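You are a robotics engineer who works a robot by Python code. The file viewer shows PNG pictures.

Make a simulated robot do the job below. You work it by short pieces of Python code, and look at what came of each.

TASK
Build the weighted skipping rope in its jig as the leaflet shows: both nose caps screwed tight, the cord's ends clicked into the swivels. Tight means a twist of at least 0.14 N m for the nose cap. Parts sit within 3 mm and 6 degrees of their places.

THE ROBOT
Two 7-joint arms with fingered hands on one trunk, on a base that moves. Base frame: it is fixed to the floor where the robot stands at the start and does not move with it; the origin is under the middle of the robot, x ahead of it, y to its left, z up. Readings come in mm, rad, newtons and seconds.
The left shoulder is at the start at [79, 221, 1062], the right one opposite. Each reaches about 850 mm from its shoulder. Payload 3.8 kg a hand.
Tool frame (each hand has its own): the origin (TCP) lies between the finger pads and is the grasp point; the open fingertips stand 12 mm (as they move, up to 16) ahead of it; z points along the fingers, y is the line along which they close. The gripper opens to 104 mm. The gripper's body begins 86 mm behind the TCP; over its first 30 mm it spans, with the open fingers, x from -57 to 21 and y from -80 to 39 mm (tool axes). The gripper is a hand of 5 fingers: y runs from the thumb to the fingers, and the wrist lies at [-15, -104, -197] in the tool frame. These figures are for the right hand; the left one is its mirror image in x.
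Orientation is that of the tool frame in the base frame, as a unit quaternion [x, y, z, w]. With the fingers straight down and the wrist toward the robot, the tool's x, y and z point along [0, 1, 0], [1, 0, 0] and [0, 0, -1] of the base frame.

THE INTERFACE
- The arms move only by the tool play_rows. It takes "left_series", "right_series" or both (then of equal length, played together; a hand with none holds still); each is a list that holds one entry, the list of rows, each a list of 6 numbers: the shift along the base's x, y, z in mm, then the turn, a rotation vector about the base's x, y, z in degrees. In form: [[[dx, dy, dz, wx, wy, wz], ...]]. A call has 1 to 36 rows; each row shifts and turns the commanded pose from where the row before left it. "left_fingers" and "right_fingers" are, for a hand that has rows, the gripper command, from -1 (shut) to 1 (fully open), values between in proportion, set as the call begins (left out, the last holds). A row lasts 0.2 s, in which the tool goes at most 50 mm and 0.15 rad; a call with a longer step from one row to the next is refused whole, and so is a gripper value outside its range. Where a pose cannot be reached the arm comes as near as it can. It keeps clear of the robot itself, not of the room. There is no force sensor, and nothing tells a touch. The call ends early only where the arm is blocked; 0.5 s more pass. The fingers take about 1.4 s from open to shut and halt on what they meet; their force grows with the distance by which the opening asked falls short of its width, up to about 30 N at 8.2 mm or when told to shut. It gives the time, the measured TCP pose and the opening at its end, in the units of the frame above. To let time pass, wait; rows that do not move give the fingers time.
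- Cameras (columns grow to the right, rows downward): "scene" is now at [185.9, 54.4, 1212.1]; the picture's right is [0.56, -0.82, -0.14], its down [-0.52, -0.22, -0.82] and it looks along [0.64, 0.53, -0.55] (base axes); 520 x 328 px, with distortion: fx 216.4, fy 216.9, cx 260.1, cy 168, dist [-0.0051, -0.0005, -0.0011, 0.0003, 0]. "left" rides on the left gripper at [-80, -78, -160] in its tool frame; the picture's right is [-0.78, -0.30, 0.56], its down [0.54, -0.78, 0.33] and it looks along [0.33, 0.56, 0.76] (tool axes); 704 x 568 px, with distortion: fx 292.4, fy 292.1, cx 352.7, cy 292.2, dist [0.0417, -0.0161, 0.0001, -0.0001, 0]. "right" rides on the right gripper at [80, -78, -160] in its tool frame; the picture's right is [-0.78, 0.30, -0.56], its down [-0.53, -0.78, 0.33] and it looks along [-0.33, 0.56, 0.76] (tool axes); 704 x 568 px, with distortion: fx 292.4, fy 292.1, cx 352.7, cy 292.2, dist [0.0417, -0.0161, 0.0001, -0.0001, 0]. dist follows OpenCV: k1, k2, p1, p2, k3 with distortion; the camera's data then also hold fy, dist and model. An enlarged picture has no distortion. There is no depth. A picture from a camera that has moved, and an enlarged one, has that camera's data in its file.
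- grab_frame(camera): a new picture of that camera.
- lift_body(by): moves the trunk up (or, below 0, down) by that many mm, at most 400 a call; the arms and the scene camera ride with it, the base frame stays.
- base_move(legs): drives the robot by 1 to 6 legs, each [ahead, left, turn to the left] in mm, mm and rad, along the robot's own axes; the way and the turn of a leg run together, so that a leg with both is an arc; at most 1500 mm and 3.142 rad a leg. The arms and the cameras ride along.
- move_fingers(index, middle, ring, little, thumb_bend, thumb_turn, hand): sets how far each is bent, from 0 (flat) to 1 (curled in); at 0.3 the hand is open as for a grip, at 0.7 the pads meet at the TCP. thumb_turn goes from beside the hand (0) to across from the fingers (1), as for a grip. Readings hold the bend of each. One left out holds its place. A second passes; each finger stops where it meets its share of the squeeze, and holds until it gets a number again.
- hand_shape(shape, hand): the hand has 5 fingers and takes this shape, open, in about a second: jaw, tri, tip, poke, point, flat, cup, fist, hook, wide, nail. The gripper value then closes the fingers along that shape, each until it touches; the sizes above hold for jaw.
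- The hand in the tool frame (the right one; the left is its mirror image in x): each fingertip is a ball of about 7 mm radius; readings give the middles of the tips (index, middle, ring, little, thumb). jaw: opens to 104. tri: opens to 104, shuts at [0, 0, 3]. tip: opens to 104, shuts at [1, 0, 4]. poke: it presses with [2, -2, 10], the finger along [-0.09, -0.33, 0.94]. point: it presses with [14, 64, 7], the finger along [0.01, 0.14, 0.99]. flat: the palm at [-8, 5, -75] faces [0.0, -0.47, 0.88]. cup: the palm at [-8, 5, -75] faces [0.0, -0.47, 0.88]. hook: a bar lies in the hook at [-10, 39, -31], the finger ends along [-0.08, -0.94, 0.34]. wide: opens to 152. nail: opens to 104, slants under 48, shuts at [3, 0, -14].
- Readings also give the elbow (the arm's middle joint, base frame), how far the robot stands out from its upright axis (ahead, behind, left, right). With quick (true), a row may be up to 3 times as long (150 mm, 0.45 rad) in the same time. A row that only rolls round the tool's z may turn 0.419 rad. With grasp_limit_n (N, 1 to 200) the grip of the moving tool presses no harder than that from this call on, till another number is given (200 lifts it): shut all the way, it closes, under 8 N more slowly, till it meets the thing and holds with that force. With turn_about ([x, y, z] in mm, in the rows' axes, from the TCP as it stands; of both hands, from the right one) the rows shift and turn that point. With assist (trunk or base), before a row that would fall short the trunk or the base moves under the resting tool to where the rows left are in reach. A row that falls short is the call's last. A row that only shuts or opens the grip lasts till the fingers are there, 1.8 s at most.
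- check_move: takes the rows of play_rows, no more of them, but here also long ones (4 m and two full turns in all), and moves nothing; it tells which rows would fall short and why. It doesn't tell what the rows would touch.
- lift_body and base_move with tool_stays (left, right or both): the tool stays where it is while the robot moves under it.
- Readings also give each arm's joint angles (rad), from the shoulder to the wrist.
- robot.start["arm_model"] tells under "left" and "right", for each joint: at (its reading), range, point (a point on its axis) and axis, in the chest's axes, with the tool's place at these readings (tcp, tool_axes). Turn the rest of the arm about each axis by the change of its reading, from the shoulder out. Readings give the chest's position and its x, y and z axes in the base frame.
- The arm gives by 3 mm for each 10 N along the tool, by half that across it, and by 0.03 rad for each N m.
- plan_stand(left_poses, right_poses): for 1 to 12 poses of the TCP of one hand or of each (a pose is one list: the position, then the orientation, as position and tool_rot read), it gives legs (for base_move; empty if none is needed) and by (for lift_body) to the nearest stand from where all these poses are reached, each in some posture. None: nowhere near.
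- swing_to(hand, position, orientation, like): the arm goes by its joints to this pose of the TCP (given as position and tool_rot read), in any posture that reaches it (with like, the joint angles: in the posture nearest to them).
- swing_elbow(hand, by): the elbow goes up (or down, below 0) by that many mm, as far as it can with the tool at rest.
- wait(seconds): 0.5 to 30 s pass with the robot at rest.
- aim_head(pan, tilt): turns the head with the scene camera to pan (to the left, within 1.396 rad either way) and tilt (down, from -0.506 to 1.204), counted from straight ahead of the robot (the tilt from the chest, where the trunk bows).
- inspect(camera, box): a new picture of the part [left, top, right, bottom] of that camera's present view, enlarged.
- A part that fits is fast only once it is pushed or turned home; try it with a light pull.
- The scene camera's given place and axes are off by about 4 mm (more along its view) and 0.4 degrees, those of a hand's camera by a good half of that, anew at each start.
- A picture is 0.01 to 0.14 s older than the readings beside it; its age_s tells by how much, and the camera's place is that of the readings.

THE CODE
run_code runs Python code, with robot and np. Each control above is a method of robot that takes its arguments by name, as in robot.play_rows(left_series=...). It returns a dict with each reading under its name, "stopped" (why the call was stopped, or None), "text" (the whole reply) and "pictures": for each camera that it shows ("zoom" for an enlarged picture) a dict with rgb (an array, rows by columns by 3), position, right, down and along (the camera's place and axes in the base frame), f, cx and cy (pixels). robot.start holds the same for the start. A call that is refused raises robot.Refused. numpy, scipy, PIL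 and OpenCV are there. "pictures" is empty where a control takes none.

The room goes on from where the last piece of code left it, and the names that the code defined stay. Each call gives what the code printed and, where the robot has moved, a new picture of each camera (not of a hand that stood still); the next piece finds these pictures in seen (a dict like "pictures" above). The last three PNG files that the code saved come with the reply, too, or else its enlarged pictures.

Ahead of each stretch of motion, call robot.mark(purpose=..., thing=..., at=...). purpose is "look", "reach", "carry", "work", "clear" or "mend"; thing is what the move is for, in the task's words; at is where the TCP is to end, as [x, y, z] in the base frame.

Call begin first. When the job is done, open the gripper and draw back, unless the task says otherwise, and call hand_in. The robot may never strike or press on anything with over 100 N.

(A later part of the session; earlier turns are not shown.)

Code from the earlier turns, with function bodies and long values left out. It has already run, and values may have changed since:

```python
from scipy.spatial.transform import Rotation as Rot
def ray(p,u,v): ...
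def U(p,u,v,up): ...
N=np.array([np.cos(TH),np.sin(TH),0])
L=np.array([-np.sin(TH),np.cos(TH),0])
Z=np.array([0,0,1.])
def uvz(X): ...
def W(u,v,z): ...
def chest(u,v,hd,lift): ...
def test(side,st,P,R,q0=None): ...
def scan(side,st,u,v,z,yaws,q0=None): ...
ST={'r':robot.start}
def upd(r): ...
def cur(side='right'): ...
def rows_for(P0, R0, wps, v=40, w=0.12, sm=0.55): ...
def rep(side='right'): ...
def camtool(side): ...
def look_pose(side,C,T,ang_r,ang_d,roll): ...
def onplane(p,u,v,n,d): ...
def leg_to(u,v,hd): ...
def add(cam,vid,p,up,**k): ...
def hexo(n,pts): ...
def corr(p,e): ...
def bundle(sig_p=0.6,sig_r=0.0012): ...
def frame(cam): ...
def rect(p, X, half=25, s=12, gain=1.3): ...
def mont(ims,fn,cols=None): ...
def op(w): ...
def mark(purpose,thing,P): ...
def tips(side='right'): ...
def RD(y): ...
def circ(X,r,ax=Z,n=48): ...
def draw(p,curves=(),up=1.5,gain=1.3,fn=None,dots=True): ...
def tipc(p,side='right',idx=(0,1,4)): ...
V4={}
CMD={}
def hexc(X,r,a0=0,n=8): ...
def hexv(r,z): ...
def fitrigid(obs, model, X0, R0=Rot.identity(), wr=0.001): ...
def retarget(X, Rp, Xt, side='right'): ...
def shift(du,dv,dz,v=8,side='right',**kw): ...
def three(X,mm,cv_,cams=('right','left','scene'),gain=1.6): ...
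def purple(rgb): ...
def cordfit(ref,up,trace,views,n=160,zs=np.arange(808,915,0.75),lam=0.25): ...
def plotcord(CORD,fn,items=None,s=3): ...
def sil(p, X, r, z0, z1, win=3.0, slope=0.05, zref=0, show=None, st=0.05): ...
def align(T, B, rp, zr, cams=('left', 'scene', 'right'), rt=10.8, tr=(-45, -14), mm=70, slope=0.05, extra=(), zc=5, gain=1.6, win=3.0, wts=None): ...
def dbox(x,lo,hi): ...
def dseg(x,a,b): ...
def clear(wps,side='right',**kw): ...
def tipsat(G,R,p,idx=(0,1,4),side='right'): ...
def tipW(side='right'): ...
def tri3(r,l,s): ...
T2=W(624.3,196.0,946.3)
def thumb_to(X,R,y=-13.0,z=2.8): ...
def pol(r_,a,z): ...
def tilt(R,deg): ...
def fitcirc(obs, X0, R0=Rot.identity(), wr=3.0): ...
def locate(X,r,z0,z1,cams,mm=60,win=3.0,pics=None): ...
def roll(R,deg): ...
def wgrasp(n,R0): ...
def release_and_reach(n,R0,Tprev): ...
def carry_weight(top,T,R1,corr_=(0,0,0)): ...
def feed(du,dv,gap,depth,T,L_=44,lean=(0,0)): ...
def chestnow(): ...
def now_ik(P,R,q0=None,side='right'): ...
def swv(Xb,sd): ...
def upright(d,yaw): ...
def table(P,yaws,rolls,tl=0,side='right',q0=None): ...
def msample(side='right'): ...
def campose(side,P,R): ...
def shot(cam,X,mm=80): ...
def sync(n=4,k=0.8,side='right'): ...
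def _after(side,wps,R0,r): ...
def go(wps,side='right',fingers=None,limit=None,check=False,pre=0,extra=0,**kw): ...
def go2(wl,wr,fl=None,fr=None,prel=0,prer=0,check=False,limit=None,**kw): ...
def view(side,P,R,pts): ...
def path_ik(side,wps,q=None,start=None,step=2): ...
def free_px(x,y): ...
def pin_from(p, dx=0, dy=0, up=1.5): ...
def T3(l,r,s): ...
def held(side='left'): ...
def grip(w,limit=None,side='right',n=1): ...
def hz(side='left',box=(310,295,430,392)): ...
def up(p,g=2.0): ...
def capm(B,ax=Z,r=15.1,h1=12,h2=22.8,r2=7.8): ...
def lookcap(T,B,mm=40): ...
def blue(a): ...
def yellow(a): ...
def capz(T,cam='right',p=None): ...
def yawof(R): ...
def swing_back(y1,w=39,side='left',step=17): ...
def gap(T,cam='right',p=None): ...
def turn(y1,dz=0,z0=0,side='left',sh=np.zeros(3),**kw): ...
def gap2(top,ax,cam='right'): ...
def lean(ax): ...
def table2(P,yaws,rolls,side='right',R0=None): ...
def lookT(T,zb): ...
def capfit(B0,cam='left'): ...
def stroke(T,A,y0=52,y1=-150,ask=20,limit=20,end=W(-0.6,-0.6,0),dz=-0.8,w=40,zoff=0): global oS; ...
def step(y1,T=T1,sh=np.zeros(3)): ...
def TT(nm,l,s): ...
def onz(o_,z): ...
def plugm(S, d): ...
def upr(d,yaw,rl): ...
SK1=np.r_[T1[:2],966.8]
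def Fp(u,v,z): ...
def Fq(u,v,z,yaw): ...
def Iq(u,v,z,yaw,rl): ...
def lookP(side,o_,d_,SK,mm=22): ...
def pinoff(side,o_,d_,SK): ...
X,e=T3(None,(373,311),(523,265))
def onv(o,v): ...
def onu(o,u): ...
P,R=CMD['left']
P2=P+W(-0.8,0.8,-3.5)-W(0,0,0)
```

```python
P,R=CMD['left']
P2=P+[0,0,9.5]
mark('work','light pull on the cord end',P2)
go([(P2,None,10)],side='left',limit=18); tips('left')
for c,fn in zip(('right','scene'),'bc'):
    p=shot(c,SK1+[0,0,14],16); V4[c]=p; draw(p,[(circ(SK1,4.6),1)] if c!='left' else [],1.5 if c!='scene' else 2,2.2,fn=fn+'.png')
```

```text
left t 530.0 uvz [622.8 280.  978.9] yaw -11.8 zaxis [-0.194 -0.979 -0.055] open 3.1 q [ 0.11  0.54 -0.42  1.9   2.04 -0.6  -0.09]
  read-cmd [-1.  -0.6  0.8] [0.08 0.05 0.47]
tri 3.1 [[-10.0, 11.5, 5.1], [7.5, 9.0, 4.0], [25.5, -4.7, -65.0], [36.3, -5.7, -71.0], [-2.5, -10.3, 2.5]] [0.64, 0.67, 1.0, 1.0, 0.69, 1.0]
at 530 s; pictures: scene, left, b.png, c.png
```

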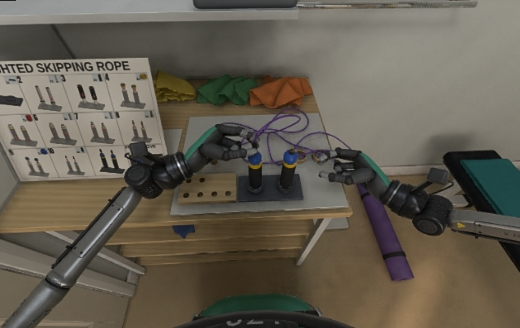

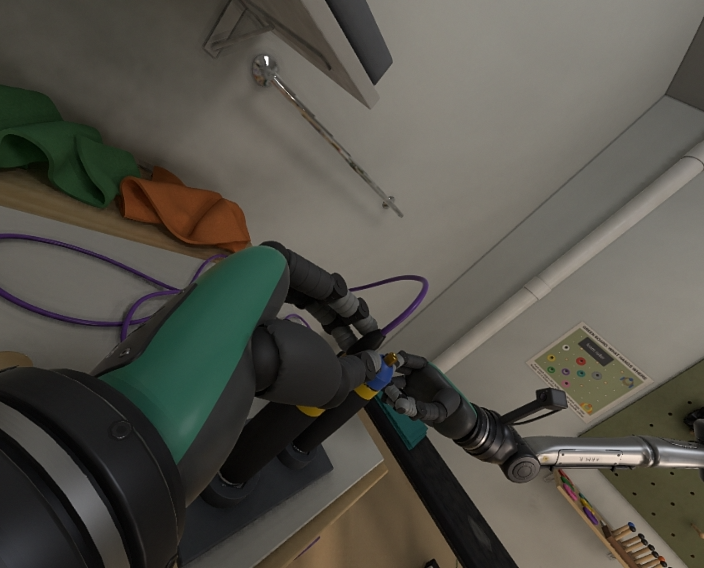

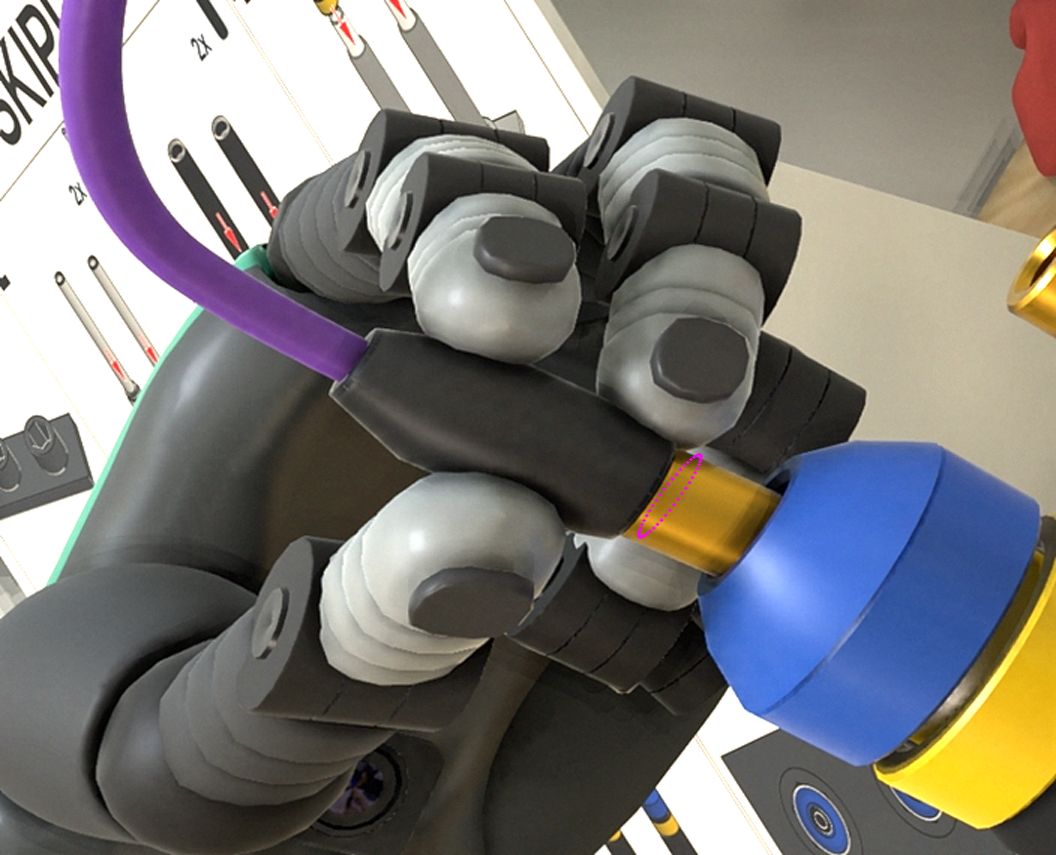

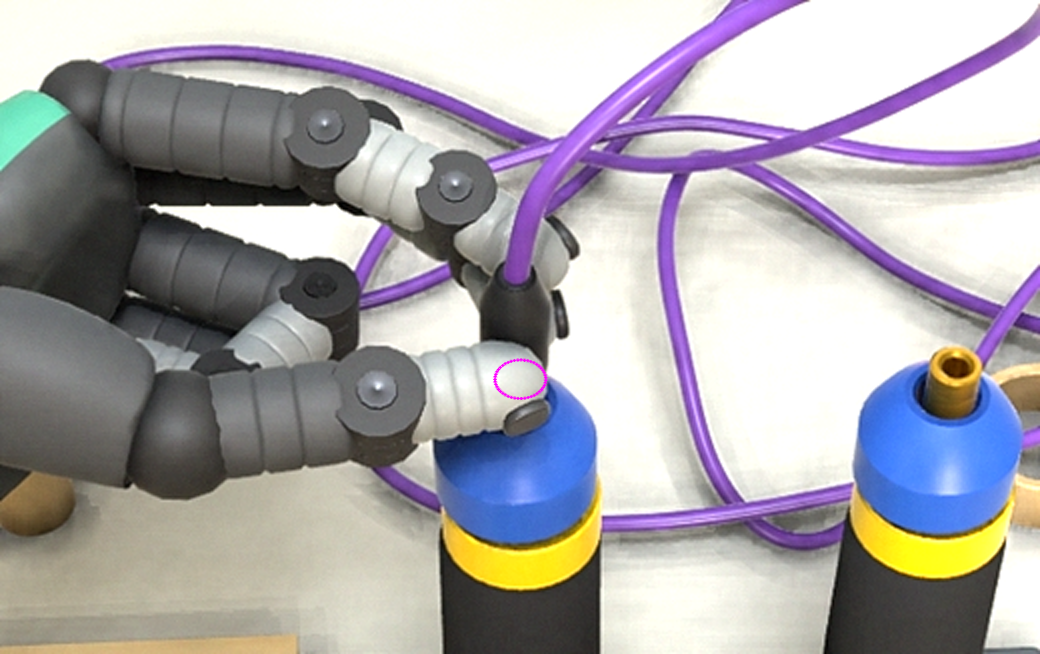

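```python
P,R=CMD['left']
P2=P+W(0.7,0,3.5)-W(0,0,0)
mark('work','light pull on the cord end',P2)
go([(P2,None,10)],side='left'); tips('left')
for c,fn in zip(('right','scene'),'bc'):
    p=shot(c,SK1+[0,0,4],16); V4[c]=p; draw(p,[(circ(SK1,4.6),1),(circ(SK1-[0,0,8.3],7),0)],1.5 if c!='scene' else 2,2.2,fn=fn+'.png')
```

```text
left t 530.9 uvz [623.  278.7 981.4] yaw -11.8 zaxis [-0.194 -0.979 -0.057] open 3.8 q [ 0.11  0.55 -0.42  1.91  2.03 -0.59 -0.08]
  read-cmd [-1.6 -1.9 -0.2] [0.2  0.04 0.48]
tri 3.8 [[-8.7, 12.2, 5.2], [7.5, 9.0, 4.0], [25.5, -4.7, -65.0], [36.3, -5.7, -71.0], [-2.5, -10.3, 2.5]] [0.65, 0.67, 1.0, 1.0, 0.69, 1.0]
at 531 s; pictures: scene, left, b.png, c.png
```

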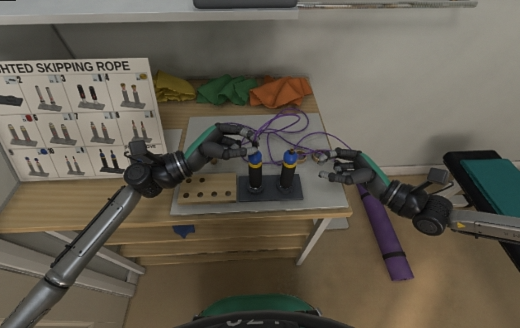

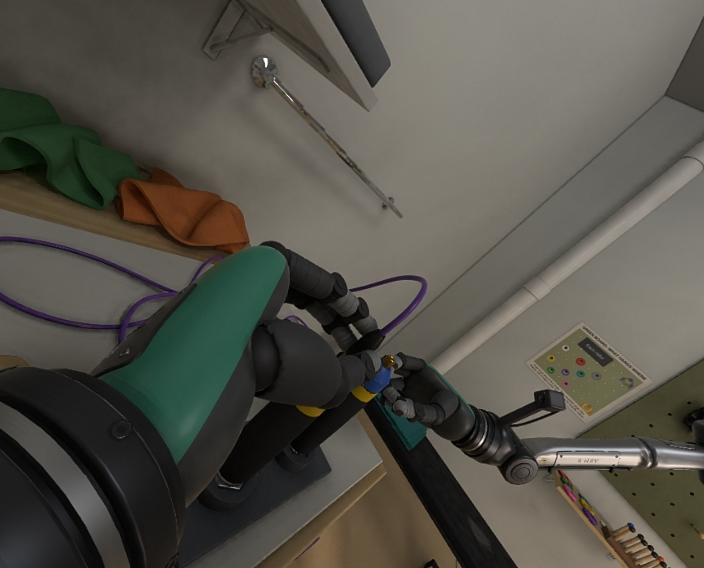

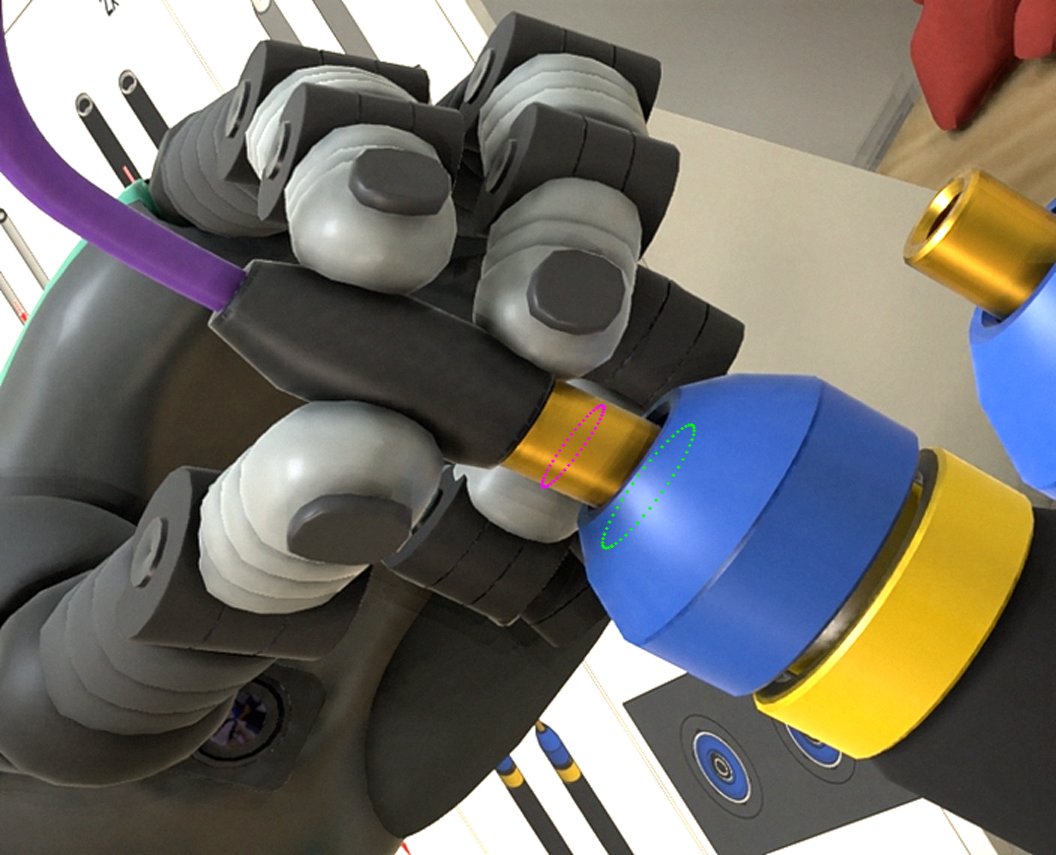

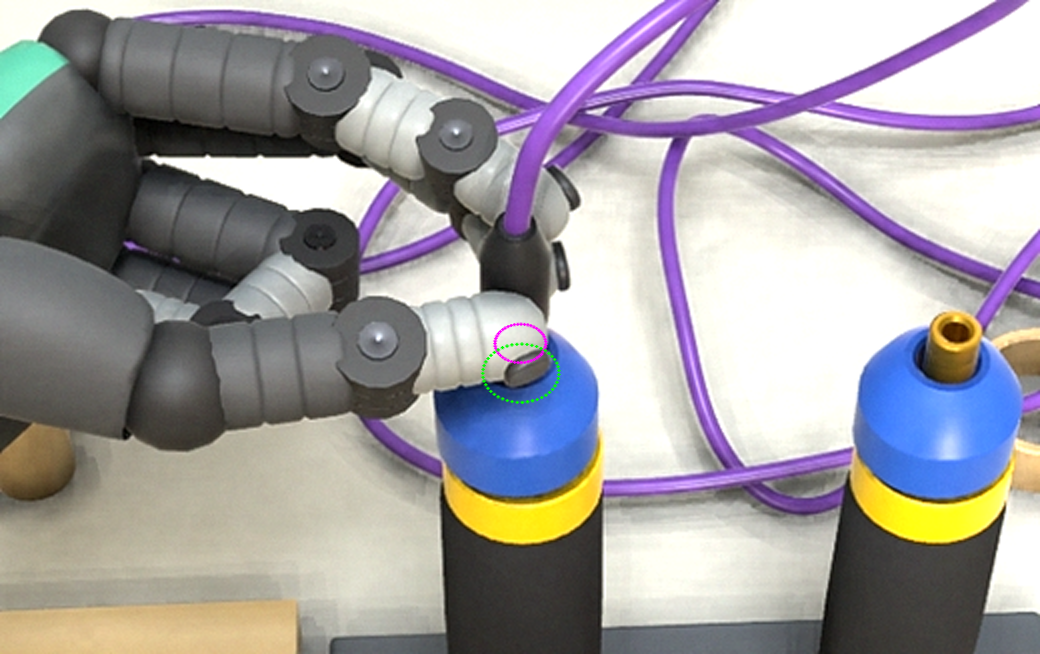

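```python
P,R=CMD['left']
P2=P+W(0.5,-0.3,-6.0)-W(0,0,0)
mark('work','cord end and handle back down in the jig',P2)
go([(P2,None,10)],side='left')
mark('clear','cord end',P2)
grip(26,side='left')
for c,fn in zip(('right','scene'),'bc'):
    p=shot(c,SK1+[0,0,4],16); V4[c]=p; draw(p,[(circ(SK1,4.6),1),(circ(SK1-[0,0,8.3],7),0)],1.5 if c!='scene' else 2,2.2,fn=fn+'.png')
```

```text
left t 531.8 uvz [623.1 279.7 978. ] yaw -11.8 zaxis [-0.194 -0.979 -0.053] open 3.3 q [ 0.11  0.53 -0.42  1.89  2.04 -0.61 -0.1 ]
  read-cmd [-2.  -0.6  2.4] [-0.03 -0.06  0.46]
left t 533.3 uvz [623.2 279.7 977.7] yaw -11.8 zaxis [-0.194 -0.979 -0.053] open 24.7 q [ 0.11  0.53 -0.42  1.89  2.04 -0.61 -0.1 ]
tri 24.7 [[-9.3, 19.4, 4.7], [9.2, 20.2, 3.0], [25.8, -6.6, -57.5], [36.4, -7.9, -63.2], [-1.3, -21.8, 3.1]] [0.59, 0.6, 0.96, 0.97, 0.6, 1.0]
at 533 s; pictures: scene, left, b.png, c.png
```

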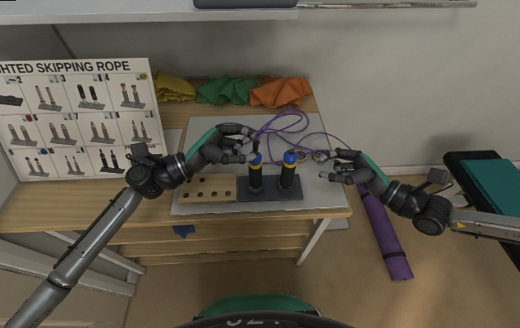

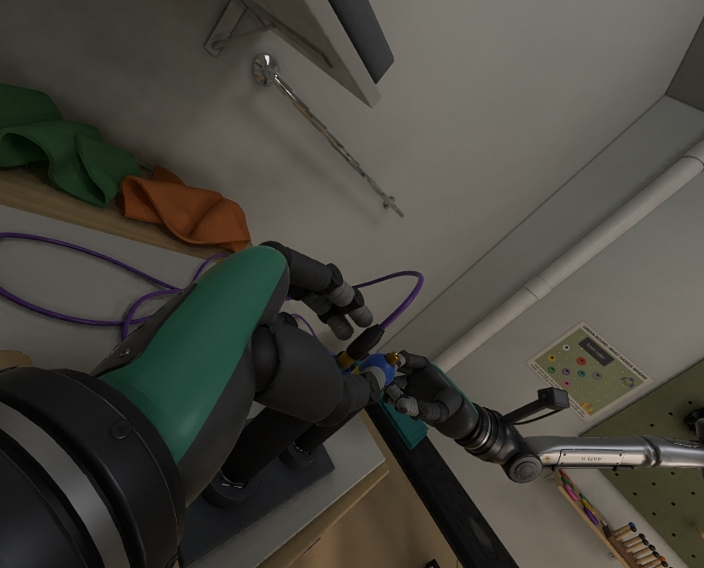

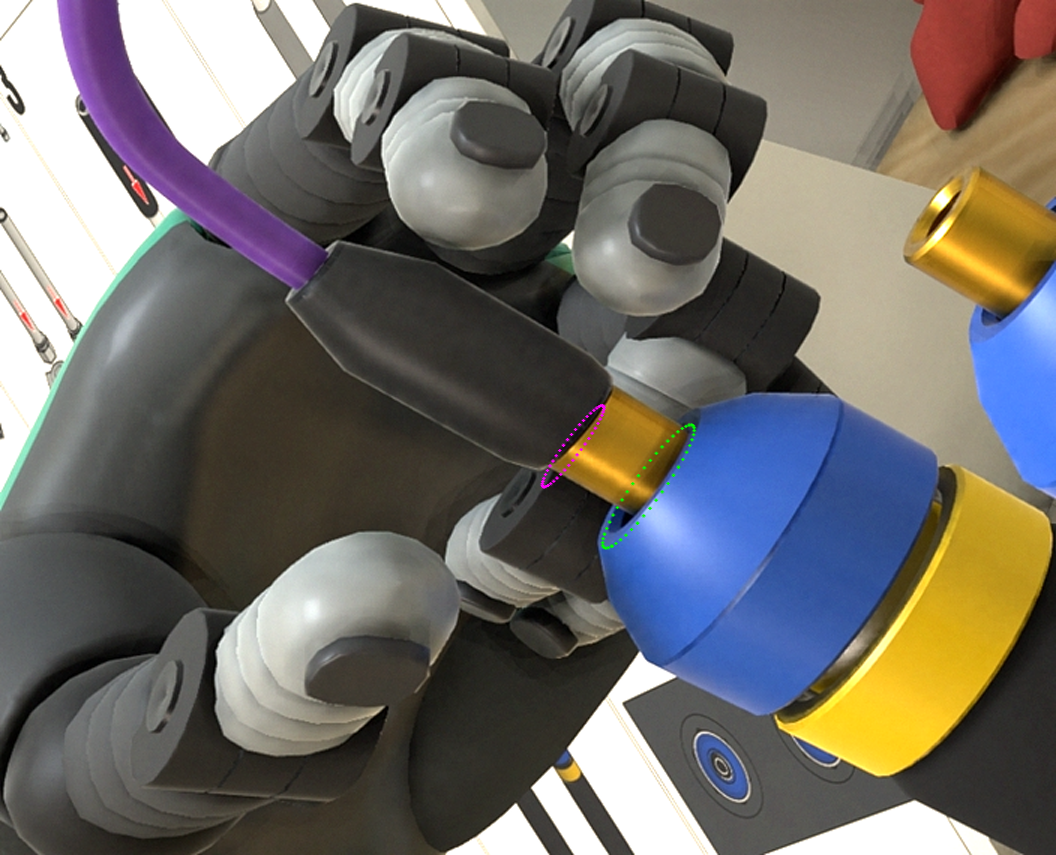

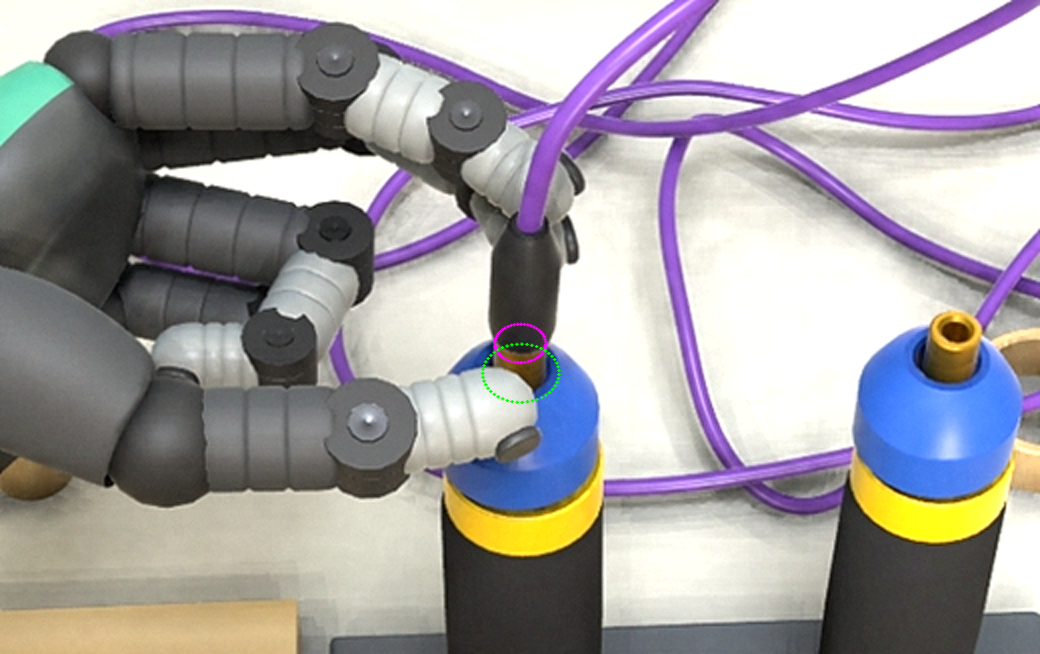

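```python
E2=W(690,28,812)
for c,fn in zip(('right','scene'),'ab'):
    p=shot(c,E2,45); V4[c]=p; draw(p,[],1.5 if c!='scene' else 2,2.2,fn=fn+'.png')
p=shot('scene',W(760,190,815),250); V4['wide']=p; draw(p,[],2.5,1.6,fn='c.png')
```

```text
at 533 s; pictures: a.png, b.png, c.png
```

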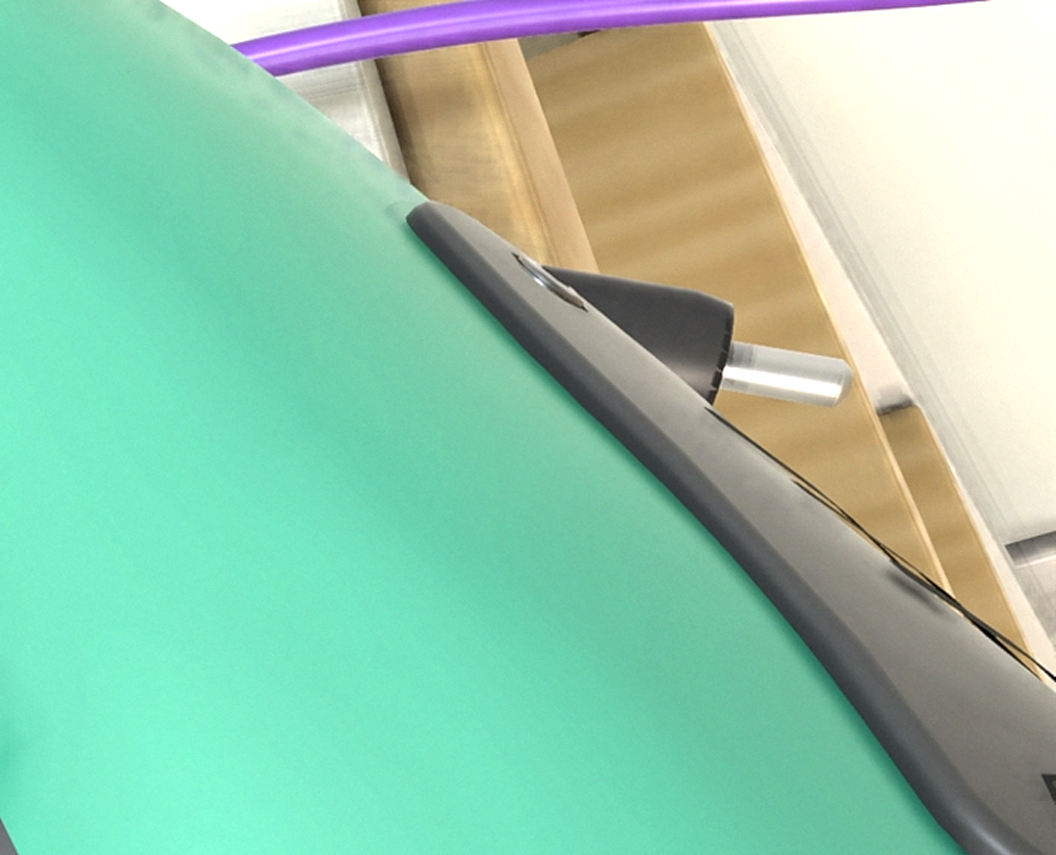

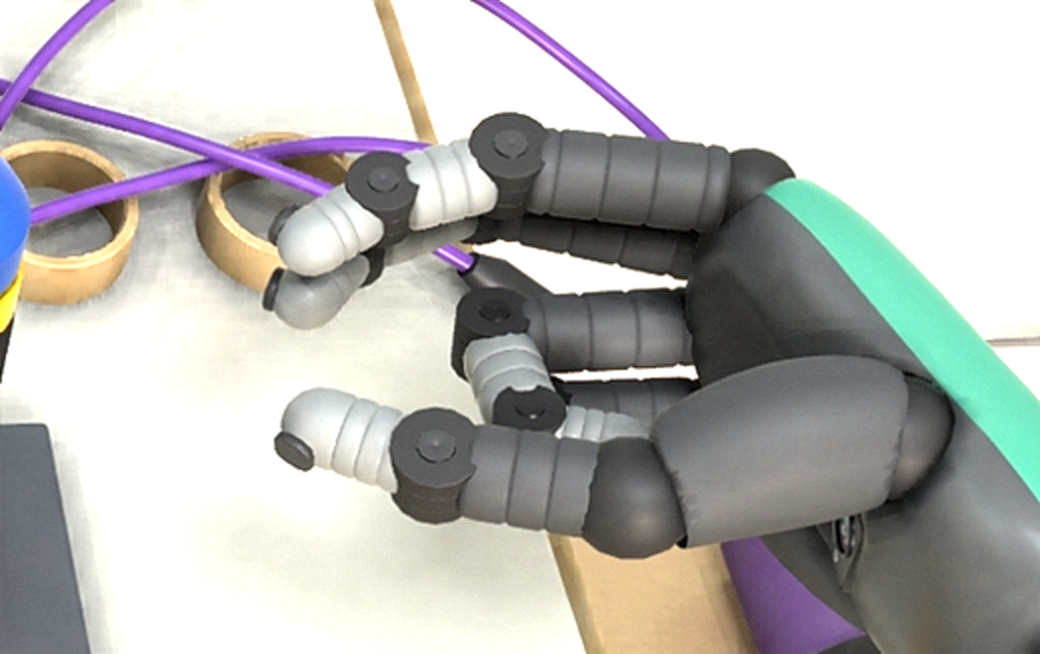

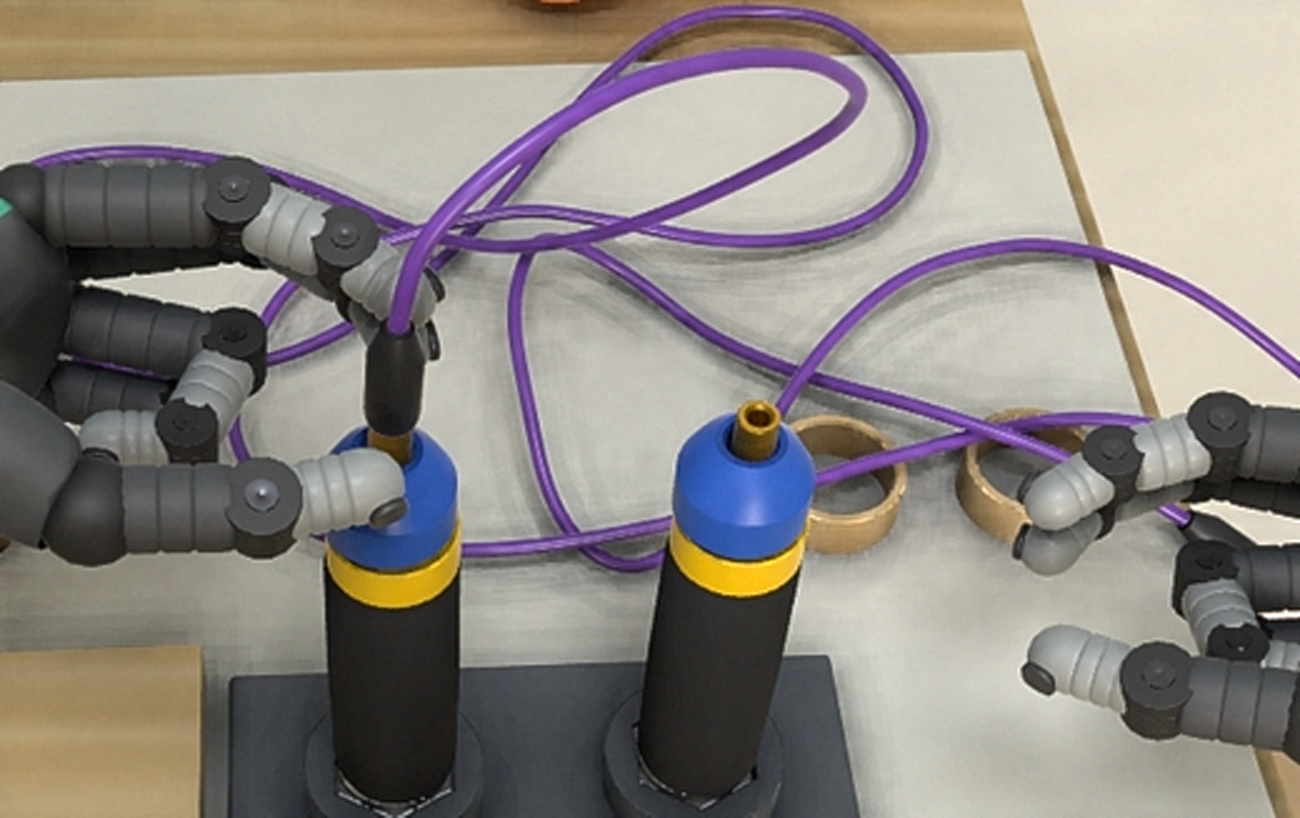

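```python
from scipy.optimize import least_squares
def dirv(az,el): return np.cos(el)*(np.cos(az)*N+np.sin(az)*L)+np.sin(el)*Z
def fitplug(obs,S0,az0=0.98,el0=0.2,wz=0.0):
    def res(x):
        S=x[:3]; d=dirv(x[3],x[4]); r=[]
        for (p,u,v),s in obs:
            o,dd=ray(p,u,v); X=S+d*s-o; r+=list(X-dd*(X@dd))
        return r+[0.3*(x[4]-el0),wz*(x[2]-S0[2])]
    o=least_squares(res,np.r_[S0,az0,el0]); x=o.x
    print('S',uvz(x[:3]),'az %.1f el %.1f'%tuple(np.degrees(x[3:])),'res',np.abs(o.fun).max().round(2)); return x[:3],dirv(x[3],x[4])
S2,d2=fitplug([(U(V4['scene'],468,263,2),28.2),(U(V4['right'],722,365,1.5),0),(U(V4['right'],846,385,1.5),-9),(U(V4['scene'],510,289,2),19)],W(685,20,810),wz=0.1)
print(uvz(S2+d2*14),uvz(S2+d2*28))
```

```text
S [688.9  14.6 815.5] az 56.4 el 6.3 res 1.08
[696.6  26.2 817. ] [704.3  37.8 818.5]
at 533 s; pictures: none, as the robot has not moved
```

```python
SK2=T2.copy(); SK2[2]=966.8
PL,RL=CMD['left']; print(uvz(PL))
for P_,R_,n in ((W(612,354,915),roll(RD(10),-80),'mirror'),(W(620,354,925),RL,'same'),(W(612,350,930),roll(RD(0),-85),'mid'),(W(625,345,935),RL,'same2')):
    print(n,view('left',P_,R_,{'sk2':SK2,'sk1':SK1,'p1':SK1+[0,0,28]}))
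RLp=roll(RD(0),-85)
wl=[(PL-RL.apply([0,0,38]),None,30),(W(614,352,930),RLp,30)]
clear(wl,side='left'); print(path_ik('left',wl))
RG=RD(-33.6); G=S2+d2*14
wr=[(W(650,70,915),roll(RD(-22),45)),(G+[0,0,48],RG)]
clear(wr,side='right'); print(path_ik('right',wr))
go2(wl,wr,check=True)
print(view('right',G+[0,0,48],RG,{'S':S2,'rear':S2+d2*28}))
```

```text
[625.1 280.3 975.6]
mirror (array([ 510. ,  481.7, 1021.3]), {'sk2': (516, 350, 312), 'sk1': (474, 323, 241), 'p1': (508, 302, 237)})
same (array([562.4, 525.3, 998.1]), {'sk2': (451, 317, 336), 'sk1': (432, 309, 259), 'p1': (458, 287, 257)})
mid (array([ 533.7,  502.2, 1023.3]), {'sk2': (473, 339, 324), 'sk1': (441, 323, 250), 'p1': (472, 304, 245)})
same2 (array([ 567.4,  516.3, 1008.1]), {'sk2': (446, 326, 327), 'sk1': (424, 321, 250), 'p1': (450, 298, 247)})
clearance {'shelf': 225, 'tray': 248, 'leaflet': 93, 'handles': 22, 'other': 169, 'mat': 62}
(array([-0.17354382,  0.60736991, -0.22689081,  1.99272209,  1.95361705,
       -0.50391287,  0.04482636]), np.float64(0.5205479108080495), np.float64(0.5205479108080495), [array([ 237. ,  440.3, 1205.7]), array([ 237.5,  509.4, 1205.7]), array([ 219.6,  559.6, 1136.2]), array([204.8, 670.9, 962.8]), array([306. , 641.1, 935.4]), array([509.5, 549.7, 932.4]), array([542.6, 506. , 928.5])])
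clearance {'shelf': 194, 'tray': 215, 'leaflet': 365, 'handles': 50, 'other': 77, 'mat': 54}
(array([ 2.67597928, -0.16966154, -2.56563   ,  2.40925135,  0.28318128,
       -0.35647016, -2.86064657]), np.float64(-2.418521432192683), np.float64(-1.3787257009112686), [array([ 234.7,  136.2, 1205.7]), array([ 234.1,   67.2, 1205.7]), array([ 279.3,   81.6, 1279.3]), array([ 404.6,  131. , 1435.9]), array([ 436.4,  170.4, 1339.4]), array([ 451. ,  222.4, 1122.9]), array([ 472.8,  239.2, 1075.3])])
14 rows: every row is in reach
(array([ 676. ,  135.4, 1023.4]), {'S': (326, 365, 240), 'rear': (299, 348, 228)})
at 533 s; pictures: scene
```

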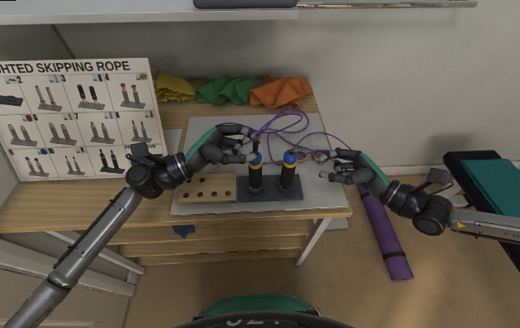

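```python
print(np.round(ST['r']['right_joint angles'],2), [ (np.round(j['range'],2)) for j in robot.start['arm_model']['right']['joints']] if isinstance(robot.start['arm_model']['right'],dict) and 'joints' in robot.start['arm_model']['right'] else robot.start['arm_model']['right'])
P,R=CMD['right']; q=np.array(ST['r']['right_joint angles'])
for row in rows_for(P,R,wr):
    P=P+row[:3]; R=Rot.from_rotvec(row[3:],degrees=True)*R
    q,m,ps=now_ik(P,R,q,'right'); print(uvz(P),q.round(2),round(m,2))
table2(G,[-50,-40,-33,-25,-15],[0,10,20])
```

```text
[ 0.96  1.42 -1.72  2.02 -2.01 -0.54 -1.77] {'at': [1.89752, 0.21677, -1.14494, 1.77099, -2.08602, 1.92126, -1.80118], 'range': [[-1.15192, 2.96706], [-0.40143, 2.56563], [-2.56563, 2.56563], [0.03491, 2.51327], [-2.86234, 2.86234], [-2.00713, 2.00713], [-3.00197, 3.00197]], 'point': [[39.7, -152.2, 0.2], [39.7, -221.2, 0.2], [120.7, -240.1, 27.6], [311.3, -257.7, 105.2], [324.5, -162.8, 157.1], [295.0, 41.2, 242.5], [337.8, 41.2, 207.9]], 'axis': [[0.0, -1.0, -0.0001], [0.3212, 0.0001, -0.947], [0.9249, -0.215, 0.3137], [-0.3766, -0.4036, 0.8339], [-0.1323, 0.9143, 0.3828], [-0.6122, 0.2283, -0.757], [0.7776, 0.0002, -0.6288]], 'slides': [False, False, False, False, False, False, False], 'tcp': [444.2, 56.2, 76.5], 'tool_axes': [[-0.0001, 1.0, 0.0001], [0.9701, 0.0001, 0.2426], [0.2426, 0.0002, -0.9701]]}
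[614.  115.5 915. ] [ 0.79  1.43 -1.53  2.03 -2.02 -0.49 -1.78] 0.49
[619.8 108.1 915. ] [ 0.7   1.46 -1.4   2.08 -1.89 -0.37 -1.92] 0.44
[626.8  99.3 915. ] [ 0.63  1.5  -1.28  2.13 -1.57 -0.25 -2.26] 0.38
[633.8  90.4 915. ] [ 1.18  1.52 -1.79  2.17 -0.95 -0.21 -2.88] 0.13
[640.8  81.6 915. ] [ 2.14  1.53 -2.57  2.21 -0.41 -0.22 -3.  ] -0.46
[647.8  73.  914.3] [ 2.22  1.58 -2.57  2.18  0.3  -0.17 -3.  ] -1.18
[654.7  65.6 909.7] [ 2.31  1.59 -2.57  2.16  0.74 -0.24 -3.  ] -1.66
[661.6  59.1 902.6] [ 2.42  1.51 -2.57  2.17  0.65 -0.38 -3.  ] -1.6
[668.4  52.7 895.2] [ 2.37  1.34 -2.57  2.18  0.78 -0.66 -3.  ] -1.51
[675.3  46.2 887.9] [ 2.97  0.36 -2.57  2.51 -0.07 -0.02 -2.89] -1.53
[682.1  39.8 880.5] [ 2.82  0.41 -2.57  2.51  0.18 -0.52 -3.  ] -1.42
[689.   33.4 873.2] [ 2.71  0.16 -2.57  2.49  0.24 -0.51 -3.  ] -1.35
[694.7  28.  867.1] [ 2.68 -0.1  -2.57  2.43  0.26 -0.4  -2.89] -1.37
[696.6  26.2 865. ] [ 2.68 -0.18 -2.57  2.41  0.27 -0.35 -2.84] -1.38
roll\yaw   -50   -40   -33   -25   -15
      0      -     -  0.32  0.28  0.24
     10      -     -     -  0.19  0.25
     20      -     -  0.09  0.16  0.31
at 533 s; pictures: none, as the robot has not moved
```

```python
def trace(wps,side='right',start=None,q=None,pr=True):
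    P,R=start or CMD[side]; q=np.array(ST['r'][side+'_joint angles']) if q is None else q; mm=9;mx=0
    for row in rows_for(P,R,wps):
        P=P+row[:3]; R=Rot.from_rotvec(row[3:],degrees=True)*R; q0=q
        q,m,ps=now_ik(P,R,q,side); mm=min(mm,m); mx=max(mx,np.abs(q-q0).max())
        if pr: print(uvz(P),q.round(2),round(m,2))
    print('min margin %.2f max step %.2f'%(mm,mx),q.round(2)); return q
for y in (-10,0,8):
    trace([(W(645,70,915),roll(RD(y),45)),(W(680,40,890),roll(RD(y-8),12)),(G+[0,0,48],RG)],pr=(y==0))
```

```text
min margin 0.34 max step 0.70 [ 1.54  1.02 -1.87  1.97 -2.46  1.3  -1.36]
[613.8 115.4 915. ] [ 0.81  1.42 -1.55  2.01 -2.07 -0.49 -1.73] 0.5
[619.1 107.7 915. ] [ 0.83  1.45 -1.51  2.03 -2.17 -0.38 -1.67] 0.49
[625.3  98.6 915. ] [ 1.02  1.48 -1.64  2.04 -2.34 -0.27 -1.53] 0.48
[631.6  89.5 915. ] [ 1.52  1.49 -2.08  2.04 -2.6  -0.19 -1.3 ] 0.26
[637.9  80.4 915. ] [ 2.12  1.45 -2.57  2.05 -2.86 -0.13 -0.99] -0.17
[644.3  71.7 914.2] [ 2.67  1.75 -2.41  2.13 -2.86 -0.45  0.46] -2.04
[651.2  64.7 910.5] [ 2.72  1.72 -2.51  2.   -2.86 -0.6   0.47] -2.1
[658.3  58.6 905.5] [ 2.51  1.46 -2.57  1.86 -2.86 -0.38  0.04] -1.56
[665.4  52.5 900.4] [ 2.48  1.58 -2.57  1.72 -2.86 -0.72  0.09] -1.79
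[672.6  46.4 895.3] [ 2.49  1.56 -2.57  1.69 -2.86 -0.68  0.17] -1.93
[679.1  40.8 890. ] [ 2.51  1.57 -2.57  1.62 -2.86 -0.77  0.18] -2.07
[683.9  36.8 884.1] [ 2.47  1.57 -2.57  1.6  -2.86 -0.72  0.29] -2.16
[688.   33.4 878. ] [ 2.37  1.53 -2.51  1.55 -2.86 -0.72  0.46] -2.27
[692.   30.  871.9] [ 1.83  1.61 -1.9   1.54 -2.86 -0.8   0.5 ] -2.43
[695.5  27.2 866.8] [ 0.58  1.6  -0.64  1.49 -2.86 -0.88  0.65] -2.55
[696.6  26.2 865. ] [-1.02  2.42  0.55  1.97 -2.26  1.   -1.04] 0.13
min margin -2.55 max step 1.88 [-1.02  2.42  0.55  1.97 -2.26  1.   -1.04]
min margin -2.43 max step 2.14 [-1.02  2.42  0.55  1.97 -2.26  1.   -1.04]
at 533 s; pictures: none, as the robot has not moved
```

```python
for y in (-10,-12,-14,-16):
    wr=[(W(645,70,915),roll(RD(y),45)),(W(680,40,890),roll(RD(y-8),12)),(G+[0,0,48],RG)]
    trace(wr,pr=(y==-12))
y=-12; wr=[(W(645,70,915),roll(RD(y),45)),(W(680,40,890),roll(RD(y-8),12)),(G+[0,0,48],RG)]
clear(wr,side='right'); go2(wl,wr,check=True)
```

```text
min margin 0.34 max step 0.70 [ 1.54  1.02 -1.87  1.97 -2.46  1.3  -1.36]
[614.  115.1 915. ] [ 0.8   1.43 -1.54  2.02 -2.04 -0.48 -1.76] 0.49
[619.7 106.9 915. ] [ 0.74  1.47 -1.43  2.06 -2.01 -0.35 -1.82] 0.45
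[626.3  97.2 915. ] [ 0.7   1.5  -1.32  2.1  -1.91 -0.21 -1.95] 0.42
[633.   87.5 915. ] [ 0.77  1.53 -1.32  2.13 -1.36 -0.08 -2.53] 0.38
[639.7  77.8 914.9] [ 0.28  1.52 -0.76  2.15 -2.59  0.13 -1.35] 0.28
[646.5  69.2 913.3] [ 0.16  1.49 -0.57  2.17 -2.38  0.3  -1.61] 0.34
[653.8  62.5 908.7] [ 0.06  1.38 -0.38  2.18 -2.35  0.53 -1.75] 0.33
[661.1  56.2 903.5] [ 0.13  1.28 -0.39  2.18 -2.4   0.75 -1.81] 0.33
[668.4  50.  898.3] [ 0.35  1.26 -0.59  2.17 -2.47  0.9  -1.78] 0.34
[675.7  43.7 892.9] [ 0.66  1.25 -0.9   2.15 -2.51  1.02 -1.72] 0.35
[682.6  37.8 885.7] [ 1.02  1.22 -1.28  2.11 -2.53  1.12 -1.62] 0.33
[689.1  32.4 876.2] [ 1.36  1.15 -1.65  2.05 -2.51  1.21 -1.48] 0.35
[694.7  27.8 867.9] [ 1.51  1.05 -1.83  1.99 -2.48  1.28 -1.39] 0.39
[696.6  26.2 865. ] [ 1.54  1.02 -1.87  1.97 -2.46  1.3  -1.36] 0.4
min margin 0.28 max step 1.23 [ 1.54  1.02 -1.87  1.97 -2.46  1.3  -1.36]
min margin -0.54 max step 2.29 [ 1.54  1.02 -1.87  1.97 -2.46  1.3  -1.36]
min margin -0.54 max step 2.31 [ 1.54  1.02 -1.87  1.97 -2.46  1.3  -1.36]
clearance {'shelf': 194, 'tray': 215, 'leaflet': 365, 'handles': 50, 'other': 77, 'mat': 54}
14 rows: every row is in reach
at 533 s; pictures: scene
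```

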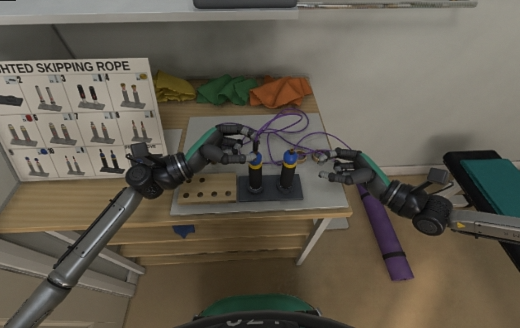

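```python
y=-11; H=G+[0,0,48]-RG.apply([0,7,0])
wr=[(W(642,72,915),roll(RD(y),45)),(W(676,43,890),roll(RD(y-8),12)),(H,RG)]
RLp=roll(RD(4),-83); wl=[(PL-RL.apply([0,0,38]),None,25),(W(613,352,926),RLp,25)]
trace(wr,pr=False); clear(wr); clear(wl,side='left')
mark('reach','second cord end',H)
go2(wl,wr,fr=op(36),limit=8); tips('right')
for c,fn in zip(('right','scene'),'ab'):
    p=shot(c,G,40); V4[c]=p; draw(p,plugm(S2,d2),1.5 if c!='scene' else 2,2.0,fn=fn+'.png')
p=shot('left',SK2+[0,0,8],25); V4['left']=p; draw(p,[(circ(SK2,4.6),1),(circ(SK1,4.6),1)],1.5,2.0,fn='c.png')
```

```text
min margin 0.32 max step 0.98 [ 1.54  1.02 -1.88  1.99 -2.47  1.31 -1.35]
clearance {'shelf': 199, 'tray': 220, 'leaflet': 363, 'handles': 45, 'other': 74, 'mat': 54}
clearance {'shelf': 223, 'tray': 246, 'leaflet': 97, 'handles': 21, 'other': 168, 'mat': 61}
left t 538.4 uvz [612.  351.4 923.7] yaw 4.5 zaxis [ 0.077 -0.989 -0.124] open 24.9 q [-0.19  0.72 -0.31  2.05  2.01 -0.3   0.01]
  read-cmd [-1.  -0.6 -2.3] [ 0.14 -0.07  0.46]
right t 538.4 uvz [690.   29.2 865. ] yaw -33.8 zaxis [ 0.001  0.003 -1.   ] open 36.5 q [ 0.6   0.88 -0.78  2.   -2.8   1.57 -1.78]
  read-cmd [-0.8 -0.8 -0. ] [ 0.16 -0.03 -0.18]
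tri 36.5 [[8.5, 24.5, 4.1], [-8.9, 25.4, 3.8], [-24.9, -7.3, -56.0], [-36.2, -7.8, -62.3], [-0.1, -26.0, 3.0]] [0.56, 0.57, 0.95, 0.96, 0.56, 1.0]
at 538 s; pictures: scene, right, left, a.png, b.png, c.png
```

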